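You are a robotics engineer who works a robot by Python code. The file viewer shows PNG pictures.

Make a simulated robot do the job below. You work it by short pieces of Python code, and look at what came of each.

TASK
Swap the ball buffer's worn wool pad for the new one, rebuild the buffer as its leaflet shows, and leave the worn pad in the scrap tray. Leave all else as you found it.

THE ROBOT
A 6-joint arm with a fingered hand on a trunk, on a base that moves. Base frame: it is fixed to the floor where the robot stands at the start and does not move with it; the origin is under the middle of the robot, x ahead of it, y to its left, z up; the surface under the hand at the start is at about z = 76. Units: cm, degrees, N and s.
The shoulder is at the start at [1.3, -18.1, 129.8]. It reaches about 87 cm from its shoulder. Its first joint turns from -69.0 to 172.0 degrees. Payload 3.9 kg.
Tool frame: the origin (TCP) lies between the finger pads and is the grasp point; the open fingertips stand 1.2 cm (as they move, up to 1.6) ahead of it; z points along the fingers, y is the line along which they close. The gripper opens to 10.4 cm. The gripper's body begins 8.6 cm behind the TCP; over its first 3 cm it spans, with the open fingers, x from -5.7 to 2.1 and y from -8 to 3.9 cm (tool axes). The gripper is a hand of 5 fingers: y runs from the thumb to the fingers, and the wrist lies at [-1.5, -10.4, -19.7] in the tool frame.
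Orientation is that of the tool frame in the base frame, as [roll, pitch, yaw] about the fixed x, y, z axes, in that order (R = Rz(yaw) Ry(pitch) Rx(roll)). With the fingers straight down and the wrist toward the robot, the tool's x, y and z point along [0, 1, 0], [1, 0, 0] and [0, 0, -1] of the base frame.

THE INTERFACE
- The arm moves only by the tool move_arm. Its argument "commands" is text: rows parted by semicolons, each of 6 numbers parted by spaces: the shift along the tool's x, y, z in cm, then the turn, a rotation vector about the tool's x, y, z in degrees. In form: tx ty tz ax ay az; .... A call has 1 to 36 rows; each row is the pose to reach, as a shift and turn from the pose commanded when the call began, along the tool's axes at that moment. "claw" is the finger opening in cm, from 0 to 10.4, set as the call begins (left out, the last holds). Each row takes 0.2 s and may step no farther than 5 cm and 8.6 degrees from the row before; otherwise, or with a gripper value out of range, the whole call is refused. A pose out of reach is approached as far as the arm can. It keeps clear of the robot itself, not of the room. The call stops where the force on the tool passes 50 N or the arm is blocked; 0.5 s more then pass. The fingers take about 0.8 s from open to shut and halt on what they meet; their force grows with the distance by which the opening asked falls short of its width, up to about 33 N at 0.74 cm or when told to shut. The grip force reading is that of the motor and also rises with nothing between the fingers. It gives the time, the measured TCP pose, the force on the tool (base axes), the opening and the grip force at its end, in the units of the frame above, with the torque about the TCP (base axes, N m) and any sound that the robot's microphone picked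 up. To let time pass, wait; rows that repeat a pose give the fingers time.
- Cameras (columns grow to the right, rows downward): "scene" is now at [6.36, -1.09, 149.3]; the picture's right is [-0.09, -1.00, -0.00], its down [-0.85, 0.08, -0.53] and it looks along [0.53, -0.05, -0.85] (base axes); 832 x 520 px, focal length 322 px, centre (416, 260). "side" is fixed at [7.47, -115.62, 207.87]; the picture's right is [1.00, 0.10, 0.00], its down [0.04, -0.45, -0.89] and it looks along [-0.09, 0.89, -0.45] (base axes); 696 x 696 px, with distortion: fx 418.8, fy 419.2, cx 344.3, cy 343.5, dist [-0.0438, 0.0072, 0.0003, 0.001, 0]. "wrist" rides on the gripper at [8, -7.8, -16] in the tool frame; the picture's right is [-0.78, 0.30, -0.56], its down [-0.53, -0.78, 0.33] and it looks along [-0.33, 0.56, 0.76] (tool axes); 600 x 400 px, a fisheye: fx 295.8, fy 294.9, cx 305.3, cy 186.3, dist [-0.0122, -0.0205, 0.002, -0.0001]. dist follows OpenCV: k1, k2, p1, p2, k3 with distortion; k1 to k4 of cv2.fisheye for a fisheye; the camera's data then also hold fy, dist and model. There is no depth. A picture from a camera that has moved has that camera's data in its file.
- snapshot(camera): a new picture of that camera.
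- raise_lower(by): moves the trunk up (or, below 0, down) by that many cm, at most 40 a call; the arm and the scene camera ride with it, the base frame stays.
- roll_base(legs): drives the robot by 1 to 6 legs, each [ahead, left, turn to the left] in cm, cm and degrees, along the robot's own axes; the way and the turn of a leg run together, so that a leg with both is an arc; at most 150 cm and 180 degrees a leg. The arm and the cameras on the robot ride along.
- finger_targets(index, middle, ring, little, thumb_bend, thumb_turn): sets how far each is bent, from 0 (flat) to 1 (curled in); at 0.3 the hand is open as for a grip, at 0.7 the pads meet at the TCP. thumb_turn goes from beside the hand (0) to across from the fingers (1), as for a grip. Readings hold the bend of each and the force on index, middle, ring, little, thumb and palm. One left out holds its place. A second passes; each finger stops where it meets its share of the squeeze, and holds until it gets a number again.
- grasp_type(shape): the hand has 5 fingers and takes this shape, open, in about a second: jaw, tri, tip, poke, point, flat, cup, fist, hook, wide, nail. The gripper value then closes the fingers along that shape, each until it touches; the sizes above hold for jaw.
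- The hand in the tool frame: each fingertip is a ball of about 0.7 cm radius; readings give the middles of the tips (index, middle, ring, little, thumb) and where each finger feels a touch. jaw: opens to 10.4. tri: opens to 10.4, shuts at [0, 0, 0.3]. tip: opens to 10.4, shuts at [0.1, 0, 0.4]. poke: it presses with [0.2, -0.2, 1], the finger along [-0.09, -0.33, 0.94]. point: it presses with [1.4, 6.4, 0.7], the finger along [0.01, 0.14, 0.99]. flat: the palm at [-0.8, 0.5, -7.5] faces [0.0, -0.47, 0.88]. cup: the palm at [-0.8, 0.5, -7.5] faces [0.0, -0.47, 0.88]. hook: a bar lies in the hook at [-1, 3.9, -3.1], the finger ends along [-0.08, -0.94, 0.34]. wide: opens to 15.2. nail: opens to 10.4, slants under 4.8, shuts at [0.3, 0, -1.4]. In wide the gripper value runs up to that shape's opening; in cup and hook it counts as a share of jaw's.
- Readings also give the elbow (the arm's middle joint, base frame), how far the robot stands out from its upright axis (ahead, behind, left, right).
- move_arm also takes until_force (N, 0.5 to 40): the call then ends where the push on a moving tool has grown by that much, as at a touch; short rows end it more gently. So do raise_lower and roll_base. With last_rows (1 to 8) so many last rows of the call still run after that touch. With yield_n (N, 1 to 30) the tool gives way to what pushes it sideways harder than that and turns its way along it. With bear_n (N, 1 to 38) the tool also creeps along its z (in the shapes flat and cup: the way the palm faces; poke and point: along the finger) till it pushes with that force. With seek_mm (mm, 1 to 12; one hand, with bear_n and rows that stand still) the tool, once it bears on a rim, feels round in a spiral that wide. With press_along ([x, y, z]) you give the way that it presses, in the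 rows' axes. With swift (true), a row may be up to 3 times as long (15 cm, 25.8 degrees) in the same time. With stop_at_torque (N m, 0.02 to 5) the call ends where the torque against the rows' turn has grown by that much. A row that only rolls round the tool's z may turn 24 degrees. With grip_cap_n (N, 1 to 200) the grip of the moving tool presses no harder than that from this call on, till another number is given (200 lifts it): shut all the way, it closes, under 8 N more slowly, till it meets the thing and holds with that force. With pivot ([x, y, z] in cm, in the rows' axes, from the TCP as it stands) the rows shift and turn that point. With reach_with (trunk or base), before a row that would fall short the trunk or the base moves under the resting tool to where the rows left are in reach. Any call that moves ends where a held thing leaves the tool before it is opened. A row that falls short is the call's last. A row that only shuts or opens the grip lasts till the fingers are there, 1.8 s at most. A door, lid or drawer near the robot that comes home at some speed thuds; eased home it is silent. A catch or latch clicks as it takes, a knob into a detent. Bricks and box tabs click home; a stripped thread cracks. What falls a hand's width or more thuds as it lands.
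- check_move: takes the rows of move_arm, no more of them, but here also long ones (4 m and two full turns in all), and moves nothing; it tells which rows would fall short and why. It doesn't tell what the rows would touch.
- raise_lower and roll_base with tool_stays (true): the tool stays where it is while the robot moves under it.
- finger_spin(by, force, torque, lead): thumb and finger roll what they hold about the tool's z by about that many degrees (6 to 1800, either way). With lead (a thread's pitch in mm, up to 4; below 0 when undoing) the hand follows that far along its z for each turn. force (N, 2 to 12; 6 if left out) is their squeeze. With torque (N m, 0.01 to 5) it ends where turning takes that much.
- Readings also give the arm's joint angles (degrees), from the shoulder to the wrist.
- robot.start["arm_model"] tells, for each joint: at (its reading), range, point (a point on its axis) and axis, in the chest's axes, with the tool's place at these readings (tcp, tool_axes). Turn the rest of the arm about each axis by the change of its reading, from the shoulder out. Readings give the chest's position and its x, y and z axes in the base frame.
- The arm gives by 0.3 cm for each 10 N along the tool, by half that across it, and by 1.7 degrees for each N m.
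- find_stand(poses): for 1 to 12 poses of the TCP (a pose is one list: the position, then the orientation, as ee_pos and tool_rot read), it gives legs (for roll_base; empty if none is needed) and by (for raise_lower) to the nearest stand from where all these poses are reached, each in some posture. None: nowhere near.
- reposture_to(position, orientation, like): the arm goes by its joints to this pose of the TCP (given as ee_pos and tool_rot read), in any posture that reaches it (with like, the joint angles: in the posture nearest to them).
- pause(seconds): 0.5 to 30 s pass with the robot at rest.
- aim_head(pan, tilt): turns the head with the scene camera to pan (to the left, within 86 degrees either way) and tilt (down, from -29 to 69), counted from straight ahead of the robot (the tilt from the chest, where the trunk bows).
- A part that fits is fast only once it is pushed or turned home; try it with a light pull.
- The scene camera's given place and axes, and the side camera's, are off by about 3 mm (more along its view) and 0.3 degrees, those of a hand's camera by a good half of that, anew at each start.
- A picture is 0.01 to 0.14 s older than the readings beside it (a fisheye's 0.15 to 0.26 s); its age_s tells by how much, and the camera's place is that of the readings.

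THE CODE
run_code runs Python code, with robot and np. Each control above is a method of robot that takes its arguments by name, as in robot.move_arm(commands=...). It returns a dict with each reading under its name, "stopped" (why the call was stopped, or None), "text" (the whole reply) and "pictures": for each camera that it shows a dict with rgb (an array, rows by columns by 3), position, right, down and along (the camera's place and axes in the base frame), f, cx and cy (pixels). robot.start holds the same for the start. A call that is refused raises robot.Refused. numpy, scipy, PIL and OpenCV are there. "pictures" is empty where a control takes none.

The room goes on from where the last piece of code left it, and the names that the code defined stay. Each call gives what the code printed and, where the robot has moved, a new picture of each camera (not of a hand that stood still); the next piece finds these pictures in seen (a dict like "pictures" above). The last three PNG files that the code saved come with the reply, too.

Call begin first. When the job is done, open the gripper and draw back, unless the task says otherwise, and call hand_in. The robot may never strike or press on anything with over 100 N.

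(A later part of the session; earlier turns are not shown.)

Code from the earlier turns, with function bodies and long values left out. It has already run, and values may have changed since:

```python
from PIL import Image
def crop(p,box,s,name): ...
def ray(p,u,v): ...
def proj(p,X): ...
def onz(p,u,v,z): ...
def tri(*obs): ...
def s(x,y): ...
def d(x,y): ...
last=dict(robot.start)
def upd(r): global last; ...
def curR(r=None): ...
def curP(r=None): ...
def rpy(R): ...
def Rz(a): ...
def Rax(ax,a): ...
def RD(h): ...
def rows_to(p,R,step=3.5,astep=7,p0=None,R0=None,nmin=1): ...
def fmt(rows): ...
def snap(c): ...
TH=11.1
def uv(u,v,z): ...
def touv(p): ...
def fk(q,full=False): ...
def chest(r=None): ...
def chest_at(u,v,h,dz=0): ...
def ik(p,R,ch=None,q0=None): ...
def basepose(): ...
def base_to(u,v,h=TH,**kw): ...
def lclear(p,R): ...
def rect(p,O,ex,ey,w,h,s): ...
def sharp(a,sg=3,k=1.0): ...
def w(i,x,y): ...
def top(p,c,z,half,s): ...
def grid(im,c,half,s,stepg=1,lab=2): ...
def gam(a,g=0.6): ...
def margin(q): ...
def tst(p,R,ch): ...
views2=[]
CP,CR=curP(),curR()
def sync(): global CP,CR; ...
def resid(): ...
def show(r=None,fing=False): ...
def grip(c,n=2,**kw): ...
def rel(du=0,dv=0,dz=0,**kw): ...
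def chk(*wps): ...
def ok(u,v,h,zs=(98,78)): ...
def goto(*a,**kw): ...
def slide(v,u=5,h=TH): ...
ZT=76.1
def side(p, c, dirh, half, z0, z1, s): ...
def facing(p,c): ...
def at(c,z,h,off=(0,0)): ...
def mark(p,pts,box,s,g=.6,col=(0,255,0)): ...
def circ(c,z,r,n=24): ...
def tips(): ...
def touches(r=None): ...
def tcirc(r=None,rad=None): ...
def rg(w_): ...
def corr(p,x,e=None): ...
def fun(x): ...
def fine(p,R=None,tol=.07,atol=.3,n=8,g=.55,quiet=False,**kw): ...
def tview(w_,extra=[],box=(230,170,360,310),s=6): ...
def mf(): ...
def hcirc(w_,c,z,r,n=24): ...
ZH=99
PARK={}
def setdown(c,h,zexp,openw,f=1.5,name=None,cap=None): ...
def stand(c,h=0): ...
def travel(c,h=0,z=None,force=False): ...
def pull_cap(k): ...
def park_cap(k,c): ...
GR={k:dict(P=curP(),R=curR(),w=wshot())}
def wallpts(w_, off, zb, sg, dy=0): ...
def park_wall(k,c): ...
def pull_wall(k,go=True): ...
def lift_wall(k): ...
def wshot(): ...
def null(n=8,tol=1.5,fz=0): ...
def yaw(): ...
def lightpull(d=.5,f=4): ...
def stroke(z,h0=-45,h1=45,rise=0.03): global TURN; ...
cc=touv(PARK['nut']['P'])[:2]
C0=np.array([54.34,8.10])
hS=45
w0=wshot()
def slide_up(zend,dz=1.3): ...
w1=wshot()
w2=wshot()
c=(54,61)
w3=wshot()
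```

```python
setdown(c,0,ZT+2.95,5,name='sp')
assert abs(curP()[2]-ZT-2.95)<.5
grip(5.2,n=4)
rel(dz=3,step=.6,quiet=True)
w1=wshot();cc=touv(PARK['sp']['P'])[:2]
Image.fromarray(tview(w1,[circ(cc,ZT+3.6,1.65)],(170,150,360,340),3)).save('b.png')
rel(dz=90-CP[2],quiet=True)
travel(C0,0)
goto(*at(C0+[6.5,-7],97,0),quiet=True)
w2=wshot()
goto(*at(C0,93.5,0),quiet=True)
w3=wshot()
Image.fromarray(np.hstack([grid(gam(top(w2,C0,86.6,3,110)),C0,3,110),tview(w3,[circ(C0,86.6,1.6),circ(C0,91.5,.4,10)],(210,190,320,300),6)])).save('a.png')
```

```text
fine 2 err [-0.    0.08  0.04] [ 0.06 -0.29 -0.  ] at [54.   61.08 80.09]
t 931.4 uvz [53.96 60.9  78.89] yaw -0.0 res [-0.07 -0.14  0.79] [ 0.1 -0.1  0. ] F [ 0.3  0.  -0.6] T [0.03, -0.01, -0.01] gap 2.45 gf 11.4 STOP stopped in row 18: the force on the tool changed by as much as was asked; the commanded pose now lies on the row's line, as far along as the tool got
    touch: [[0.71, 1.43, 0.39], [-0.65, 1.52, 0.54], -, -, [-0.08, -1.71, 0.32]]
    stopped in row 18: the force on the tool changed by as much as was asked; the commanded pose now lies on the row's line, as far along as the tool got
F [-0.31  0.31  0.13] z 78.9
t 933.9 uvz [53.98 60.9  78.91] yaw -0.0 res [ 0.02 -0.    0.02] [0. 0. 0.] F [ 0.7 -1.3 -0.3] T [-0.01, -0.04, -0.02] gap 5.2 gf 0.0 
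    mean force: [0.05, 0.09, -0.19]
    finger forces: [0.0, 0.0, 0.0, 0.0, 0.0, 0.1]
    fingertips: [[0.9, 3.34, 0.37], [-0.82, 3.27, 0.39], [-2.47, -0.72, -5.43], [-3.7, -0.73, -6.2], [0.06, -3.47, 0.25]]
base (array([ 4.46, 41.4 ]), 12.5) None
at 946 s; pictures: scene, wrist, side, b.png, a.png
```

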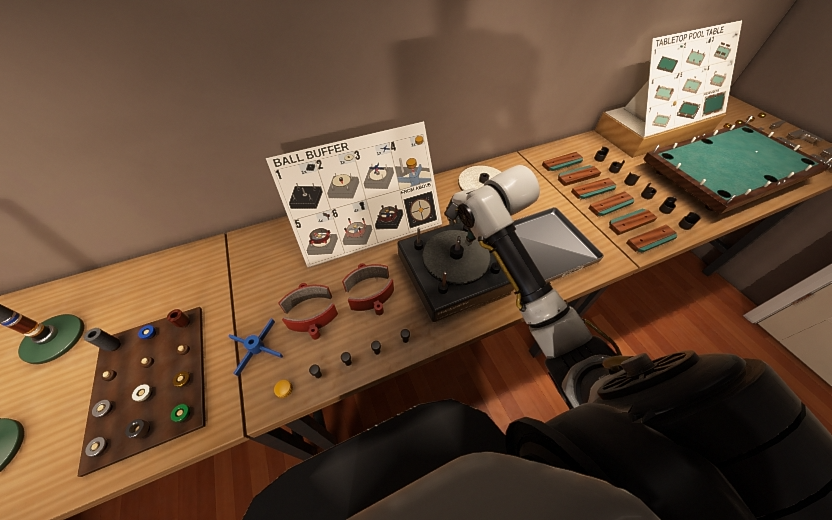

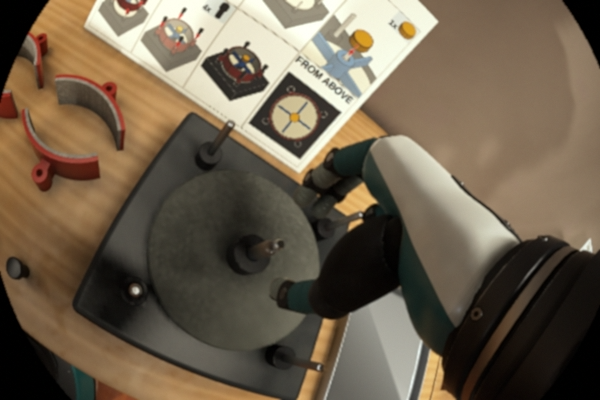

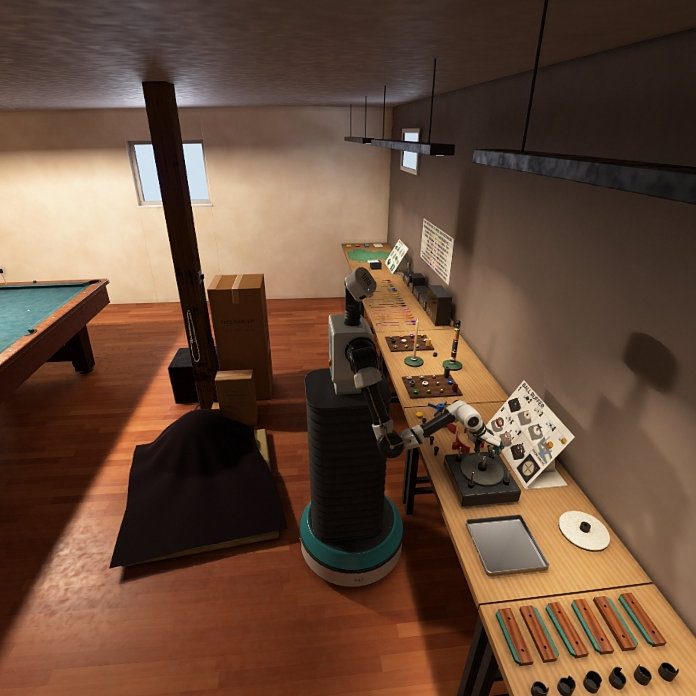

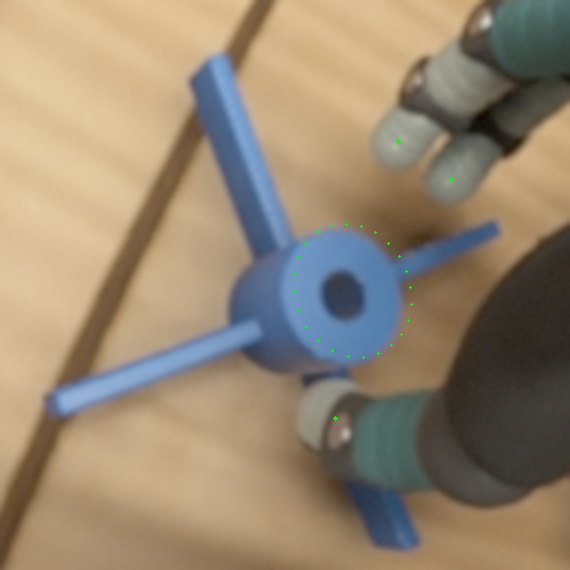

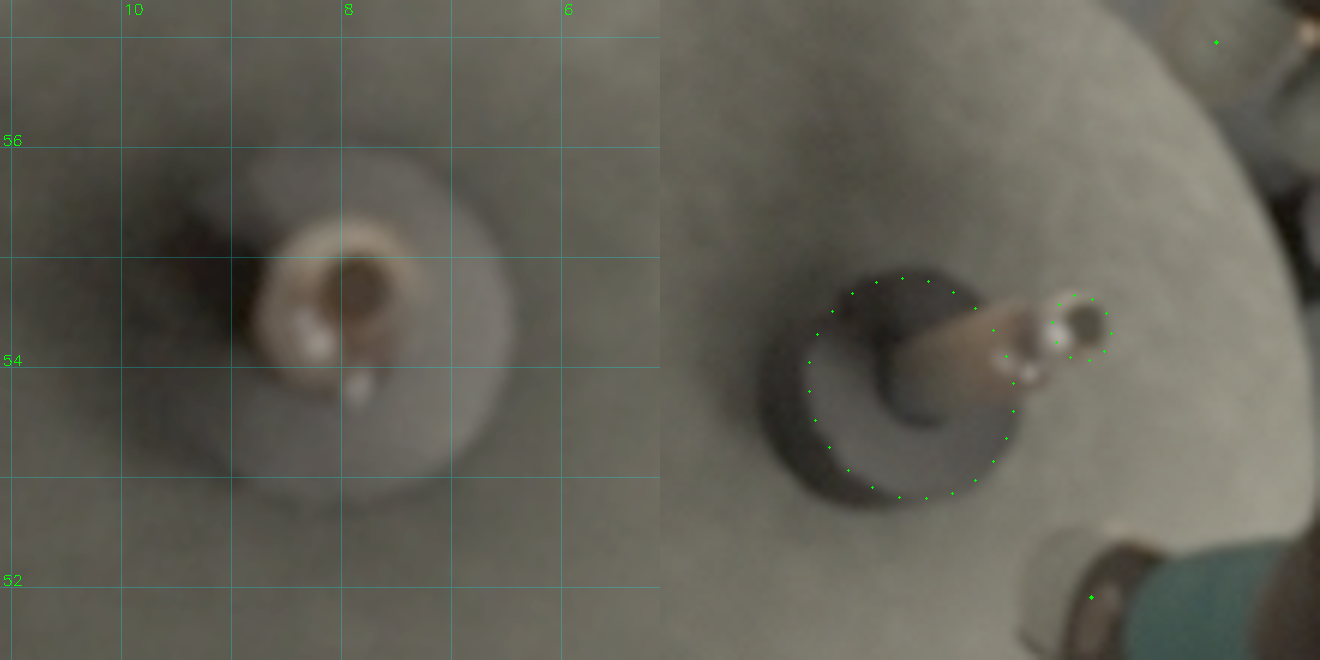

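```python
fine(*at(C0,90,0,(0,.08)),tol=.12)
r=goto(CP+uv(0,0,86.15-90),step=.4,until_force=3,fing=True)
assert not r['stopped']
fine(*at(C0,86.15,0,(0,.08)))
w0=wshot()
grip(0,n=7,grip_cap_n=16);print(mf())
GR['pad']=dict(P=curP(),R=curR(),w=wshot())
r=rel(dz=1.0,step=.15,until_force=12,fing=True);print(mf())
w1=wshot()
Image.fromarray(np.hstack([tview(x,[circ(C0,86.6,1.6),circ(C0,91.5,.4,10)],(210,150,390,330),4) for x in(w0,w1)])).save('a.png')
```

```text
fine 1 err [ 0.06 -0.03  0.09] [ 0.14 -0.18 -0.1 ] at [54.32  8.07 90.09]
t 949.8 uvz [54.13  8.05 86.1 ] yaw -0.1 res [-0.16 -0.25  0.01] [ 0.2 -0.4 -0.2] F [ 0.4 -0.8  0.3] T [0.02, 0.01, 0.04] gap 5.2 gf 0.1 
    finger forces: [0.1, 0.1, 0.0, 0.0, 0.0, 0.0]
    fingertips: [[0.9, 3.34, 0.37], [-0.82, 3.27, 0.39], [-2.47, -0.72, -5.43], [-3.7, -0.73, -6.2], [0.06, -3.47, 0.25]]
fine 6 err [-0.03 -0.05 -0.01] [ 0.12 -0.08 -0.  ] at [54.23  8.05 86.14]
t 956.2 uvz [54.26  8.07 86.14] yaw -0.0 res [-0.14 -0.26 -0.02] [ 0.  -0.2 -0.1] F [ 0.7 -0.  -0.7] T [0.0, -0.01, 0.01] gap 2.41 gf 11.1 
    mean force: [0.39, 0.02, 0.08]
    finger forces: [4.8, 6.2, 0.1, 0.0, 10.8, 0.0]
    fingertips: [[0.95, 1.9, 0.34], [-0.89, 1.75, 0.34], [-2.59, -0.46, -6.48], [-3.63, -0.6, -7.03], [-0.01, -2.17, 0.3]]
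    touch: [[0.7, 1.39, 0.4], [-0.78, 1.34, 0.36], -, -, [0.0, -1.74, 0.34]]
[ 0.67 -0.81 -0.01]
t 959.2 uvz [54.37  8.04 87.09] yaw -0.0 res [-0.03 -0.29 -0.07] [ 0.  -0.2 -0.1] F [ 0.5 -1.1 -2.9] T [-0.03, 0.0, 0.0] gap 2.33 gf 16.4 
    finger forces: [8.1, 8.9, 0.1, 0.1, 15.7, 0.0]
    fingertips: [[0.79, 1.74, 0.4], [-0.89, 1.75, 0.34], [-2.52, -0.36, -6.52], [-3.64, -0.61, -6.98], [-0.01, -2.17, 0.3]]
    touch: [[0.62, 1.43, 0.41], [-0.66, 1.38, 0.39], -, -, [0.14, -1.68, 0.36]]
[ 0.68 -0.73 -1.62]
at 960 s; pictures: scene, wrist, side, a.png
```

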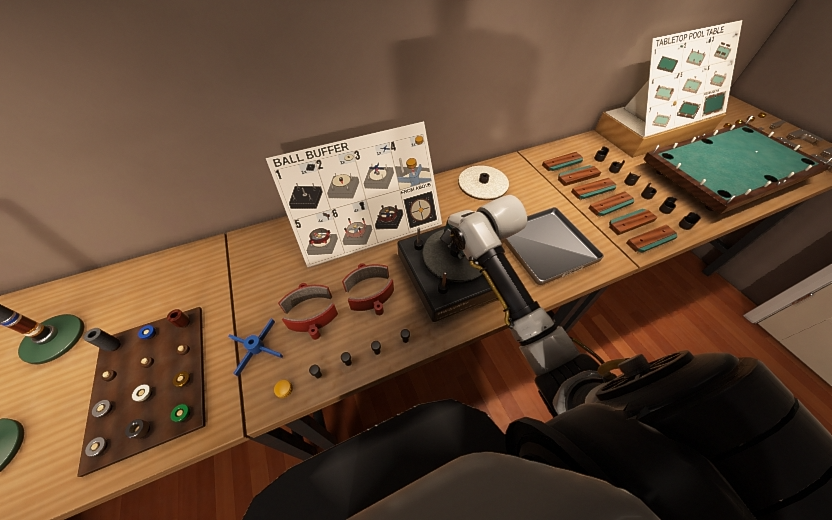

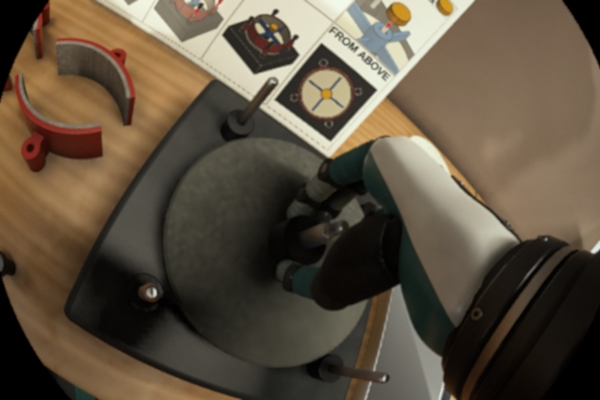

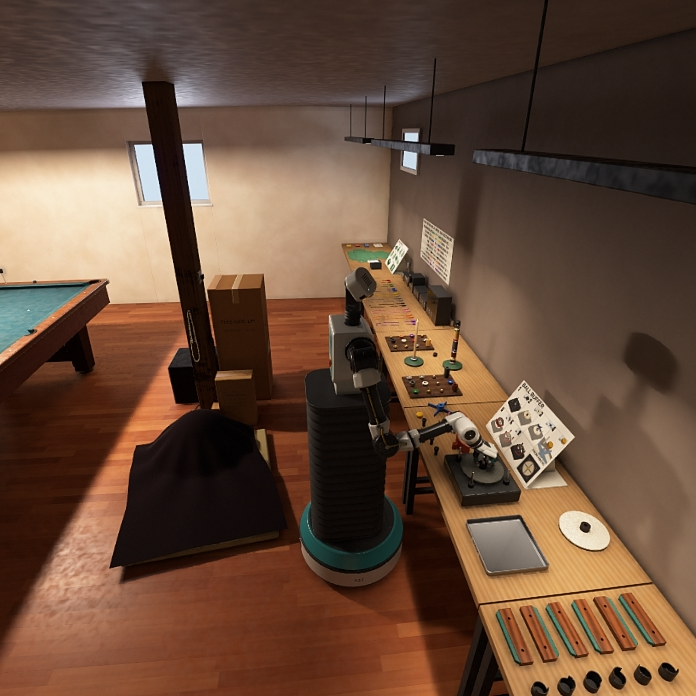

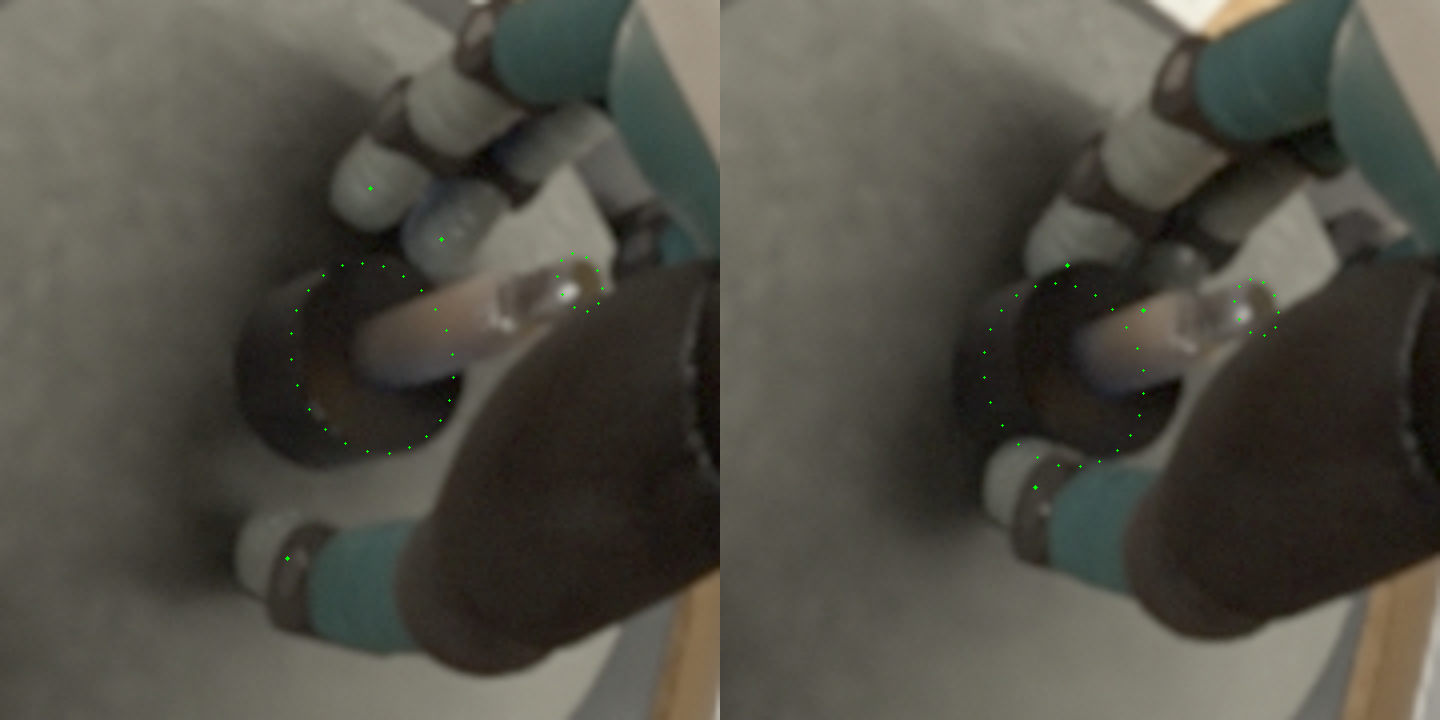

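```python
slide_up(95)
wP=wshot()
rel(dz=ZH-CP[2],quiet=True)
cT=(52.7,-21.8)
travel(cT)
w2=wshot();sc=snap('scene')
Image.fromarray(np.hstack([grid(top(views2[2],cT,77.7,14,25),cT,14,25),grid(top(w2,cT,77.7,14,25),cT,14,25)])).save('a.png')
Image.fromarray(tview(wP,[hcirc(wP,(0,0),-.45,1.6),hcirc(wP,(0,0),1.6,8.7,60)],(140,110,400,390),4)).save('b.png')
```

```text
[54.39  8.05 88.46] [-0.08 -0.15 -1.92] None
[54.29  8.02 89.79] [ 0.13 -1.78 -2.33] None
[54.27  8.08 90.81] [ 1.28 -2.33 -2.97] None
[54.28  8.03 92.34] [-0.3  -0.95 -1.74] None
[54.32  8.09 93.81] [-0.03  0.13 -1.55] None
[54.31  7.9  95.09] [-0.07  0.11 -1.82] None
base (array([ 2.69, 11.86]), 10.6) None
at 979 s; pictures: scene, wrist, side, a.png, b.png
```

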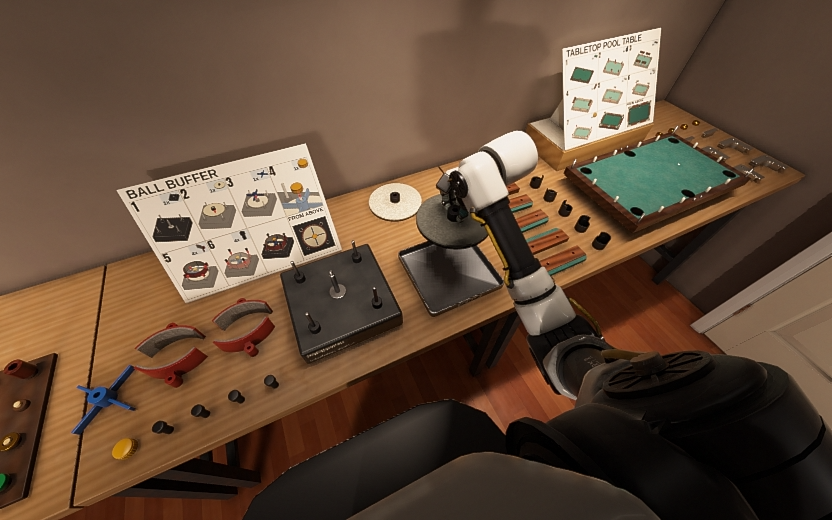

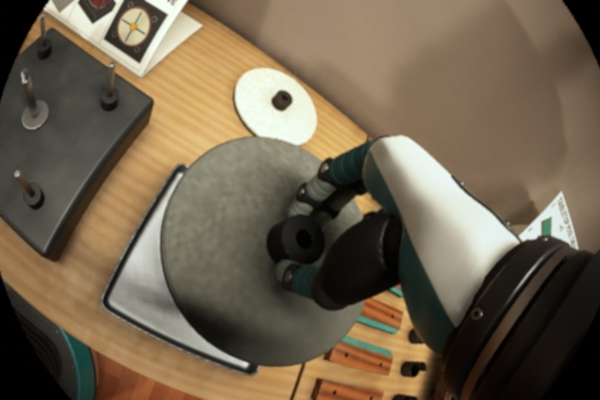

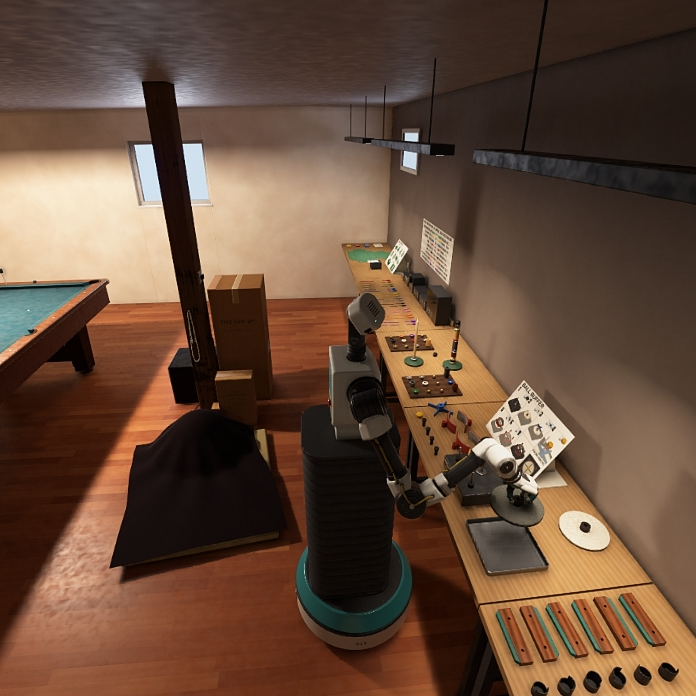

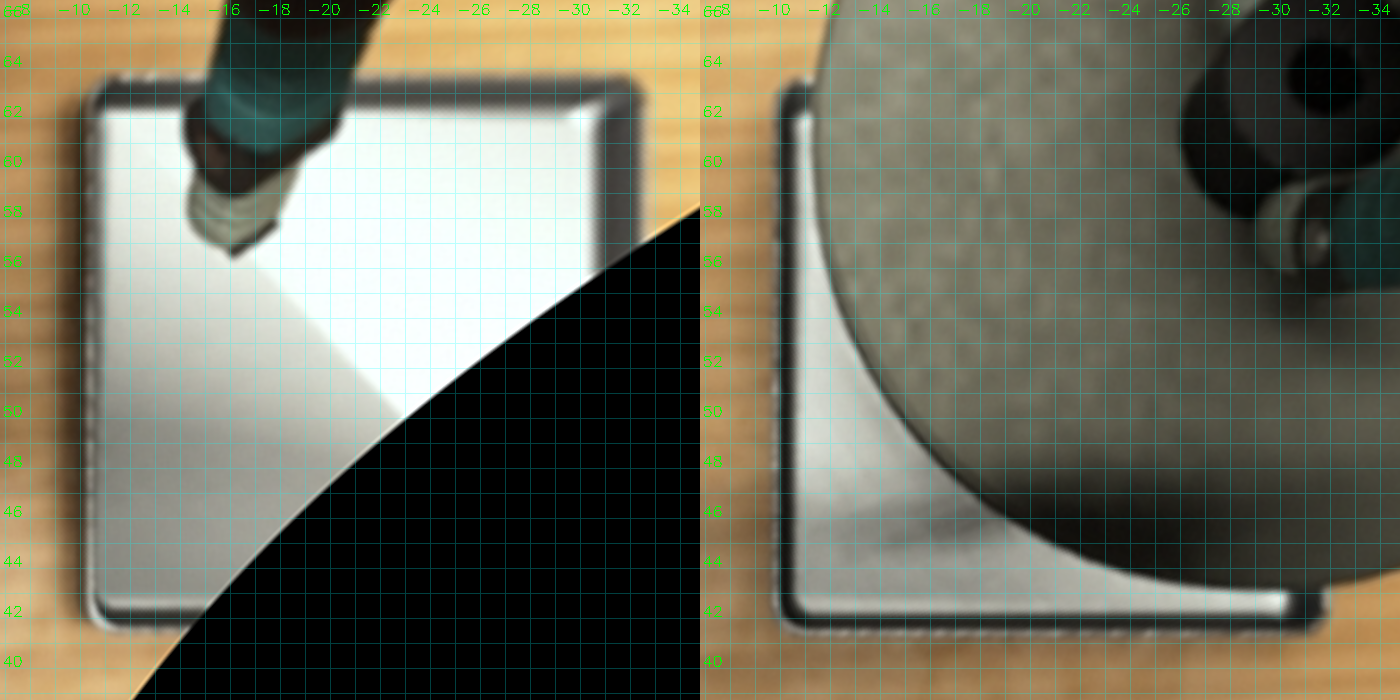

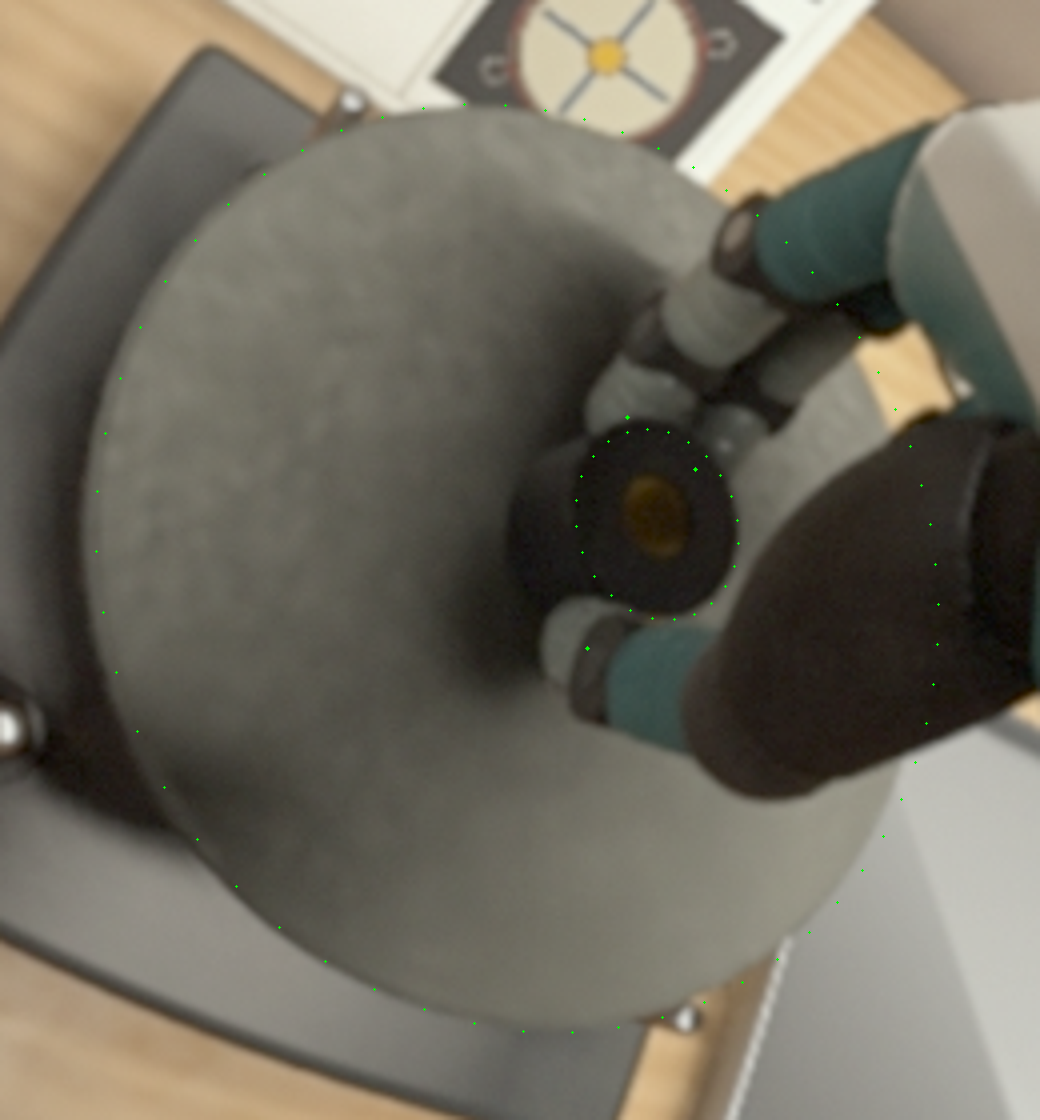

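```python
cT=(52.4,-20.8)
goto(*at(cT,88,0),quiet=True)
fine(*at(cT,81.5,0),tol=.15,n=3)
r=rel(dz=-4,step=.12,until_force=3);print(mf())
zc=curP()[2]
assert 78<zc<79.6
grip(5.2,n=4)
rel(dz=3,step=.6,quiet=True)
rel(dz=92-CP[2],quiet=True)
goto(*at((60,-24),96,-10),quiet=True)
w1=wshot()
cN=(84,-19)
Image.fromarray(np.hstack([grid(top(w1,cT,77.3,14,25),cT,14,25),grid(top(w1,cN,76.95,11,700/22),cN,11,700/22)])).save('a.png')
print(robot.find_stand(poses=[list(map(float,uv(85,-19,z)))+rpy(RD(TH)) for z in(78.5,95)]))
for bu in(8,12,15,18):
  for dz in(0,-10,-20,-28):
    print(bu,dz,[tst(uv(85,-19,z),RD(TH+h),chest_at(bu,bv,TH,dz)) for h,bv in((0,5),(-15,9),(15,3)) for z in(78.5,90)])
```

```text
fine 2 err [-0.09 -0.07  0.07] [-0.23  0.16  0.1 ] at [ 52.31 -20.87  81.57]
t 987.5 uvz [ 52.23 -20.68  79.13] yaw 0.1 res [-0.09  0.24  1.62] [-0.2 -0.1  0.2] F [ 0.3 -0.5 -0.3] T [0.02, -0.05, 0.02] gap 2.38 gf 16.0 STOP stopped in row 22: the force on the tool changed by as much as was asked; the commanded pose now lies on the row's line, as far along as the tool got
    touch: [[0.81, 1.41, 0.4], [-0.72, 1.31, 0.4], -, -, [0.11, -1.61, 0.26]]
    stopped in row 22: the force on the tool changed by as much as was asked; the commanded pose now lies on the row's line, as far along as the tool got
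[-0.2  -0.25 -1.01]
t 990.0 uvz [ 52.19 -20.71  79.09] yaw 0.1 res [-0.04 -0.03 -0.04] [-0.   0.1 -0. ] F [-0.4  0.1 -0.3] T [-0.01, -0.03, 0.03] gap 5.18 gf 0.1 
    mean force: [0.16, -0.05, 0.03]
    finger forces: [0.0, 0.0, 0.0, 0.0, 0.0, 0.1]
    fingertips: [[0.89, 3.25, 0.35], [-0.86, 3.27, 0.43], [-2.46, -0.75, -5.57], [-3.67, -0.77, -6.25], [-0.02, -3.41, 0.29]]
{'stopped': None, 'text': 'legs: [[15.0, -15.0, 0.0]]\nby: -20.0', 'legs': [[15.0, -15.0, 0.0]], 'by': -20.0, 'pictures': {}}
8 0 [np.float64(-8.0), np.float64(-4.0), np.float64(-8.3), np.float64(-4.2), np.float64(-8.2), np.float64(-4.4)]
8 -10 [np.float64(-4.4), np.float64(-2.1), np.float64(-4.6), np.float64(-2.2), np.float64(-4.8), np.float64(-2.5)]
8 -20 [np.float64(-2.3), np.float64(-1.4), np.float64(-2.5), np.float64(-1.6), np.float64(-2.7), np.float64(-1.9)]
8 -28 [np.float64(-1.5), np.float64(-1.7), np.float64(-1.7), np.float64(-1.9), np.float64(-2.0), np.float64(-2.2)]
12 0 [np.float64(-4.8), np.float64(-0.9), np.float64(-5.1), np.float64(-1.1), np.float64(-5.1), np.float64(-1.4)]
12 -10 [np.float64(-1.3), 24, np.float64(-1.5), 26, np.float64(-1.8), 25]
12 -20 [24, 24, 24, 26, 22, 25]
12 -28 [24, 24, 26, 26, 25, 25]
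15 0 [np.float64(-2.5), 24, np.float64(-2.8), 26, np.float64(-2.9), 25]
15 -10 [24, 25, 26, 26, 25, 25]
15 -20 [24, 25, 26, 26, 25, 25]
15 -28 [25, 25, 26, 26, 25, 25]
18 0 [np.float64(-0.3), 24, np.float64(-0.5), 26, np.float64(-0.7), 25]
18 -10 [24, 25, 26, 26, 25, 26]
18 -20 [25, 25, 26, 26, 26, 24]
18 -28 [25, 19, 26, 20, 26, 17]
at 994 s; pictures: scene, wrist, side, a.png
```

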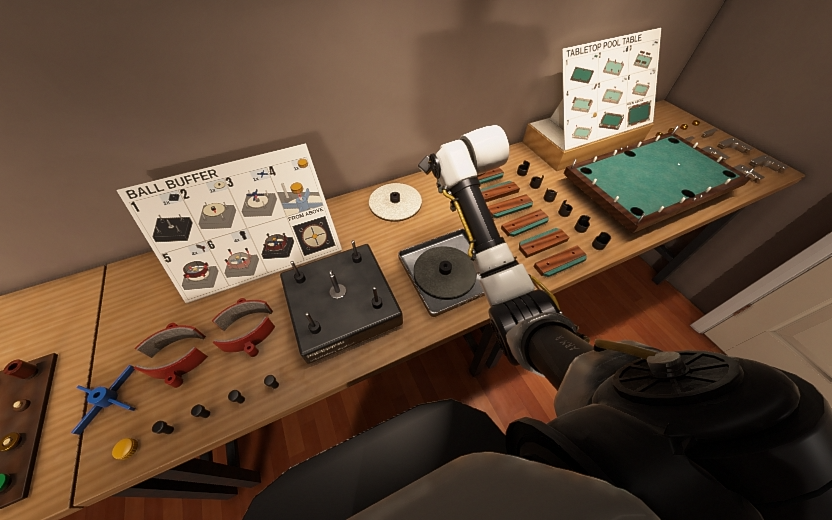

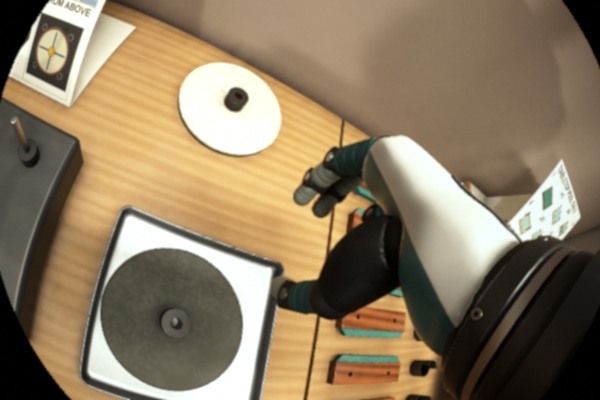

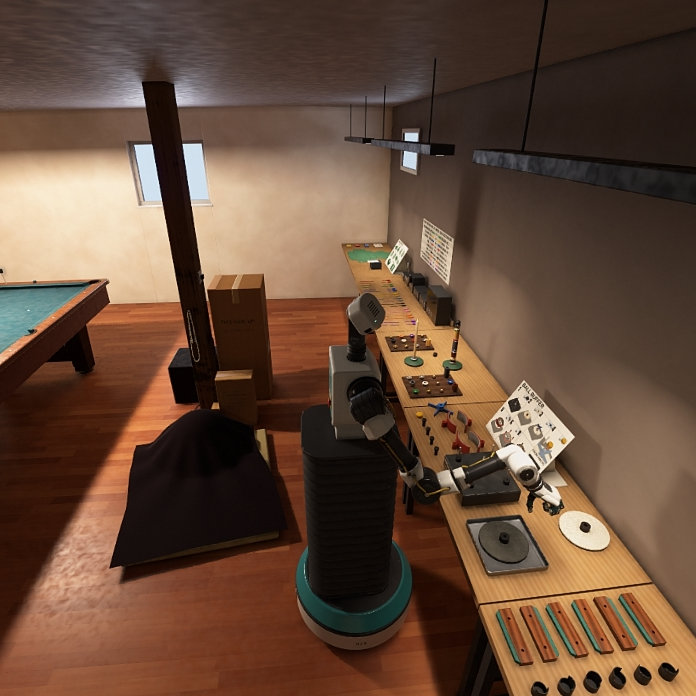

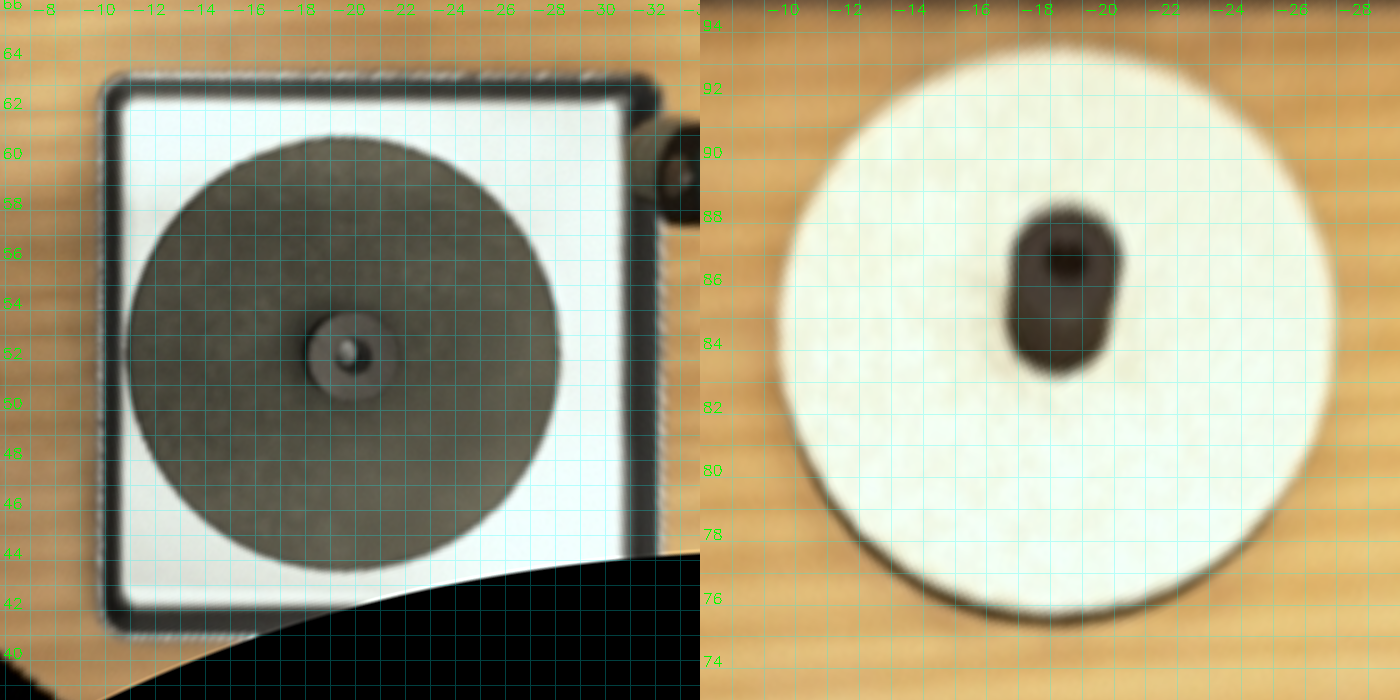

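```python
sd=seen['side'];sc=seen['scene']
(bu,bv),_=basepose()
pts=[]
for du in(15,20):
    pts.append(np.array([uv(bu+du,bv+dv,z) for dv in(-15,0,15) for z in np.arange(30,110,4)]))
edge=np.array([uv(35.5,v,76.1) for v in np.arange(-40,60,2)])
im=mark(sd,[pts[0],edge],(280,380,520,660),4,g=.45)
im2=mark(sd,[pts[1],edge],(280,380,520,660),4,g=.45)
Image.fromarray(np.hstack([im,im2])).save('a.png')
for z in(95,100,105): print(z,[touv(onz(sc,*q,z))-[bu,bv,0] for q in((445,401),(320,425),(495,418),(275,470))])
print(touv(sc['position'])-[bu,bv,0])
```

```text
95 [array([ 16.39, -13.37,  95.  ]), array([21.58,  5.74, 95.  ]), array([ 10.83, -19.24,  95.  ]), array([18.62, 13.12, 95.  ])]
100 [array([ 15.47, -12.45, 100.  ]), array([ 20.19,   4.93, 100.  ]), array([ 10.41, -17.79, 100.  ]), array([ 17.49,  11.63, 100.  ])]
105 [array([ 14.54, -11.53, 105.  ]), array([ 18.79,   4.11, 105.  ]), array([  9.99, -16.34, 105.  ]), array([ 16.37,  10.14, 105.  ])]
[  6.21  -3.25 150.04]
at 994 s; pictures: a.png
```

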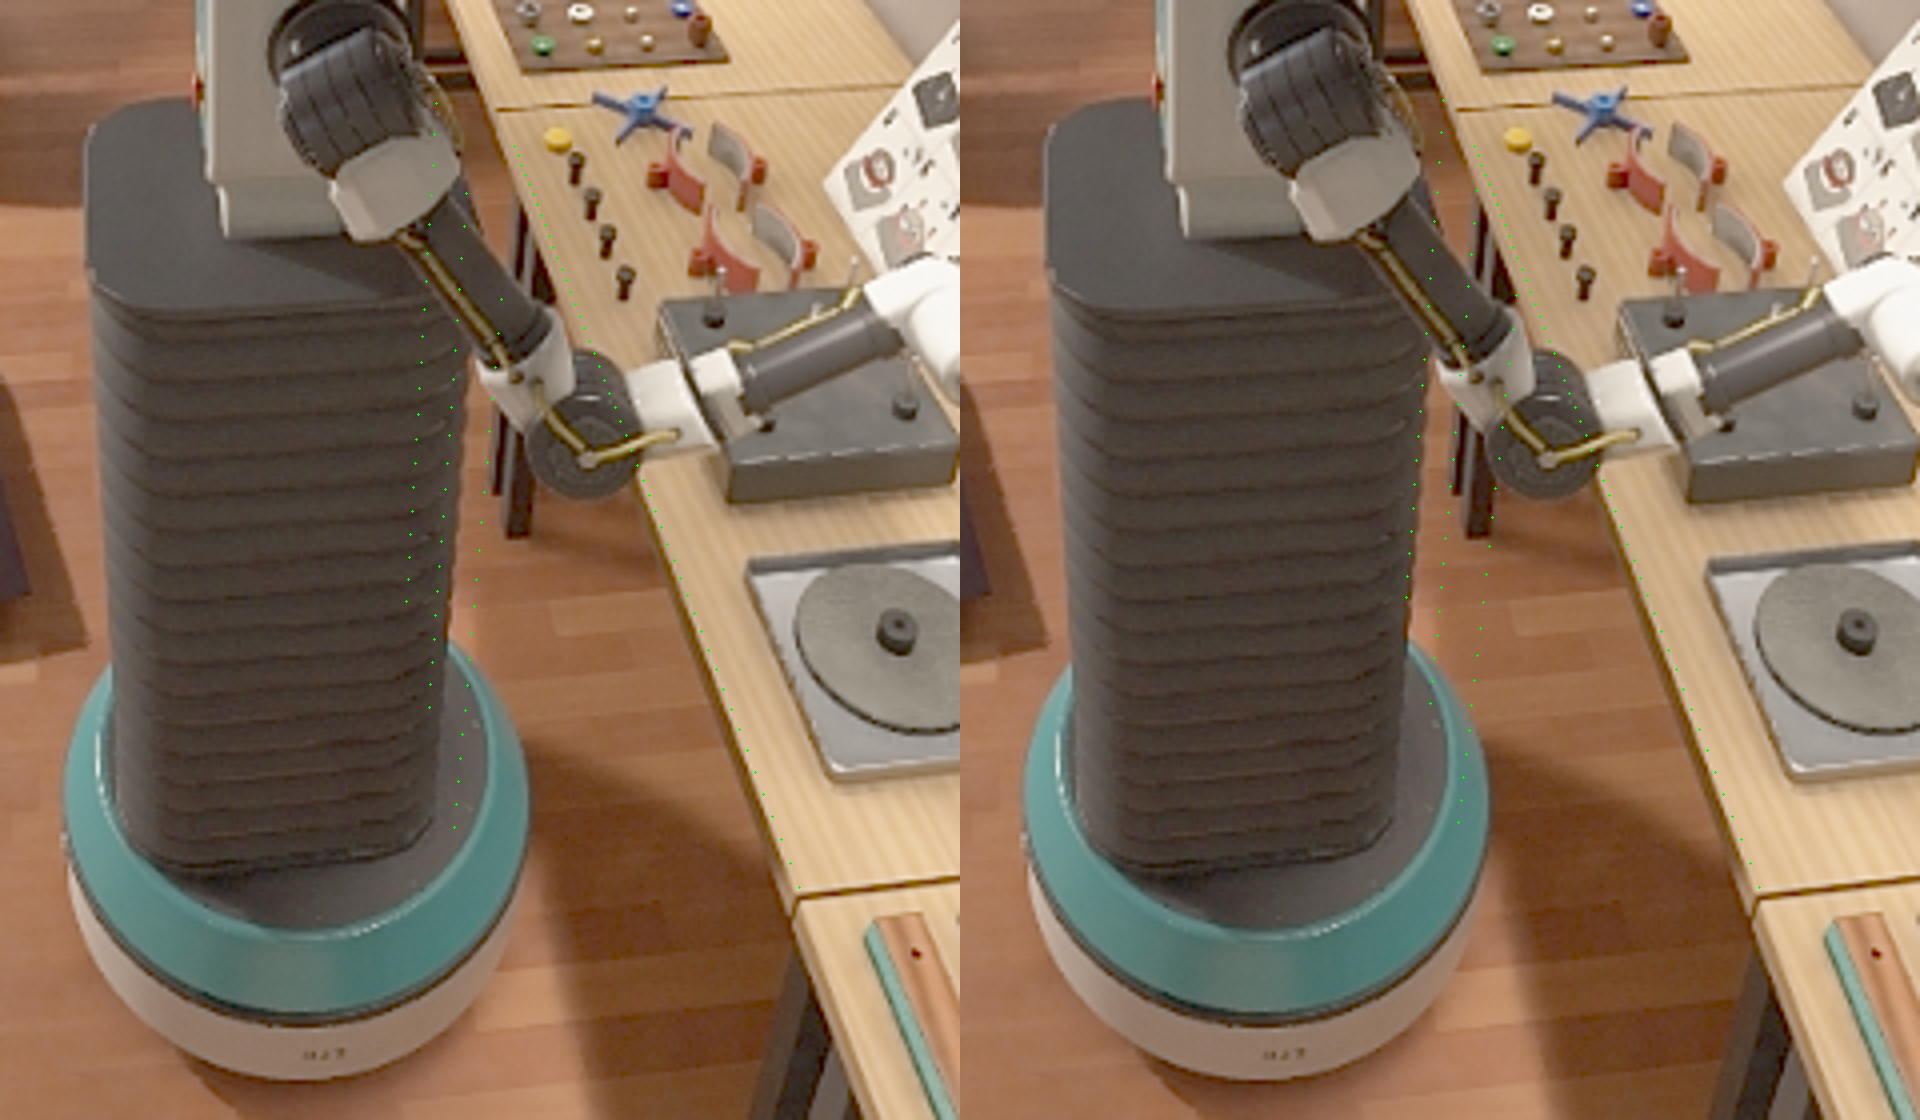

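```python
goto(*at((64,-19),100,0),quiet=True)
slide(3,12.5)
print(touv(CP))
goto(*at((80,-19),104,0),quiet=True)
r=upd(robot.raise_lower(by=-16,tool_stays=True));sync();show();print(last['joint angles'],last['elbow'])
cN=np.array([84.6,-19.26])
print(chk(at(cN,90,0),at(cN,78.3,0))['text'])
```

```text
base (array([12.09,  3.49]), 10.8) None
[ 73.77 -28.31 100.15]
t 1002.6 uvz [ 80.37 -19.02 103.93] yaw 0.2 res [0. 0. 0.] [0. 0. 0.] F [ 0.6 -0.4 -0.1] T [-0.03, 0.02, 0.02] gap 5.18 gf 0.1 
[73.0, -1.4, 0.0, 74.2, -1.1, -103.1, -0.2] [49.72, -4.67, 102.36]
every row is in reach
fingertips at the last pose, as now bent (base frame): [[89.8, -1.1, 77.8], [90.1, -2.8, 77.8], [86.5, -5.2, 83.8], [86.6, -6.3, 84.4], [83.4, -3.2, 77.9]]
at 1003 s; pictures: scene, wrist, side
```

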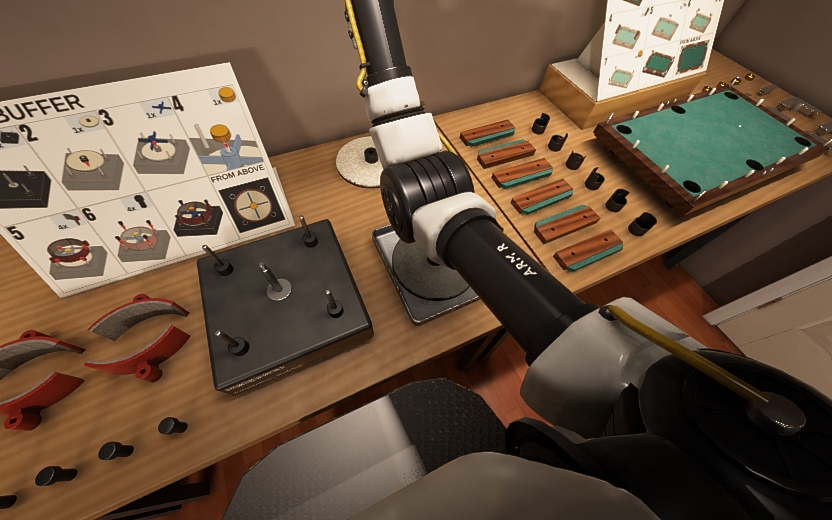

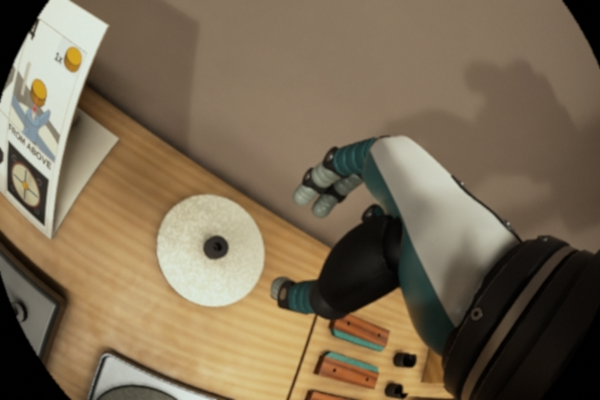

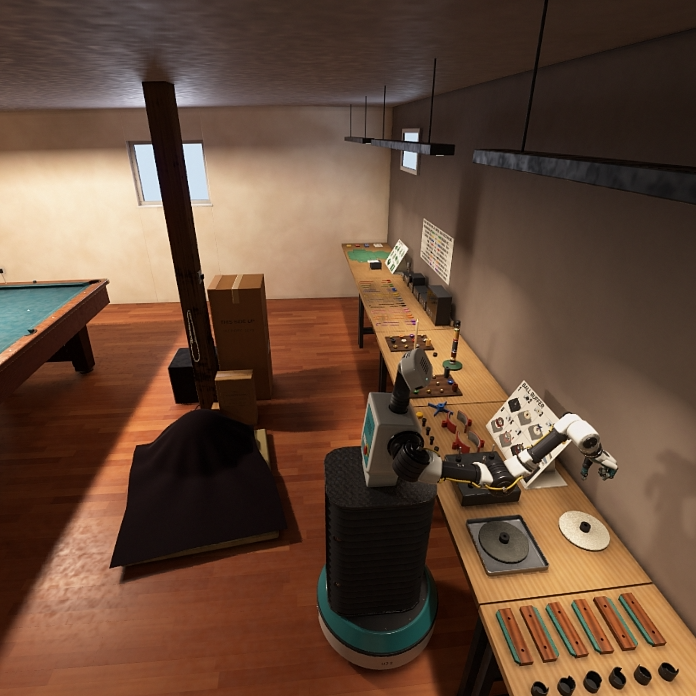

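```python
q,e=ik(*at(cN,78.3,0));c,C=chest();print(q,[touv(c+C@p) for p in fk(q,True)[2]])
goto(*at(cN,90,0),quiet=True);wa=wshot()
fine(*at(cN,83,0),tol=.15,n=3);wb=wshot()
Image.fromarray(np.hstack([tview(x,[circ(cN,79,1.6),circ(cN,79,.62,12),circ(cN,77,1.6)],(190,190,340,320),5) for x in(wa,wb)])).save('a.png')
Image.fromarray(np.hstack([grid(gam(top(x,cN,79,3,110),.5),cN,3,110) for x in(wa,wb)])).save('b.png')
```

```text
[ 56.94  -0.33   0.    53.01  -0.06 -65.8   -0.16] [array([ 16.8 ,  -7.54, 113.31]), array([ 16.76, -14.51, 113.32]), array([ 24.33, -14.51, 106.92]), array([ 43.95, -14.51,  94.24]), array([ 54.07, -14.53,  93.47]), array([ 74.15, -20.76,  98.02]), array([ 77.46, -20.76,  93.63])]
fine 1 err [-0.   -0.09  0.06] [ 0.08  0.12 -0.2 ] at [ 84.6  -19.35  83.06]
at 1007 s; pictures: scene, wrist, side, a.png, b.png
```

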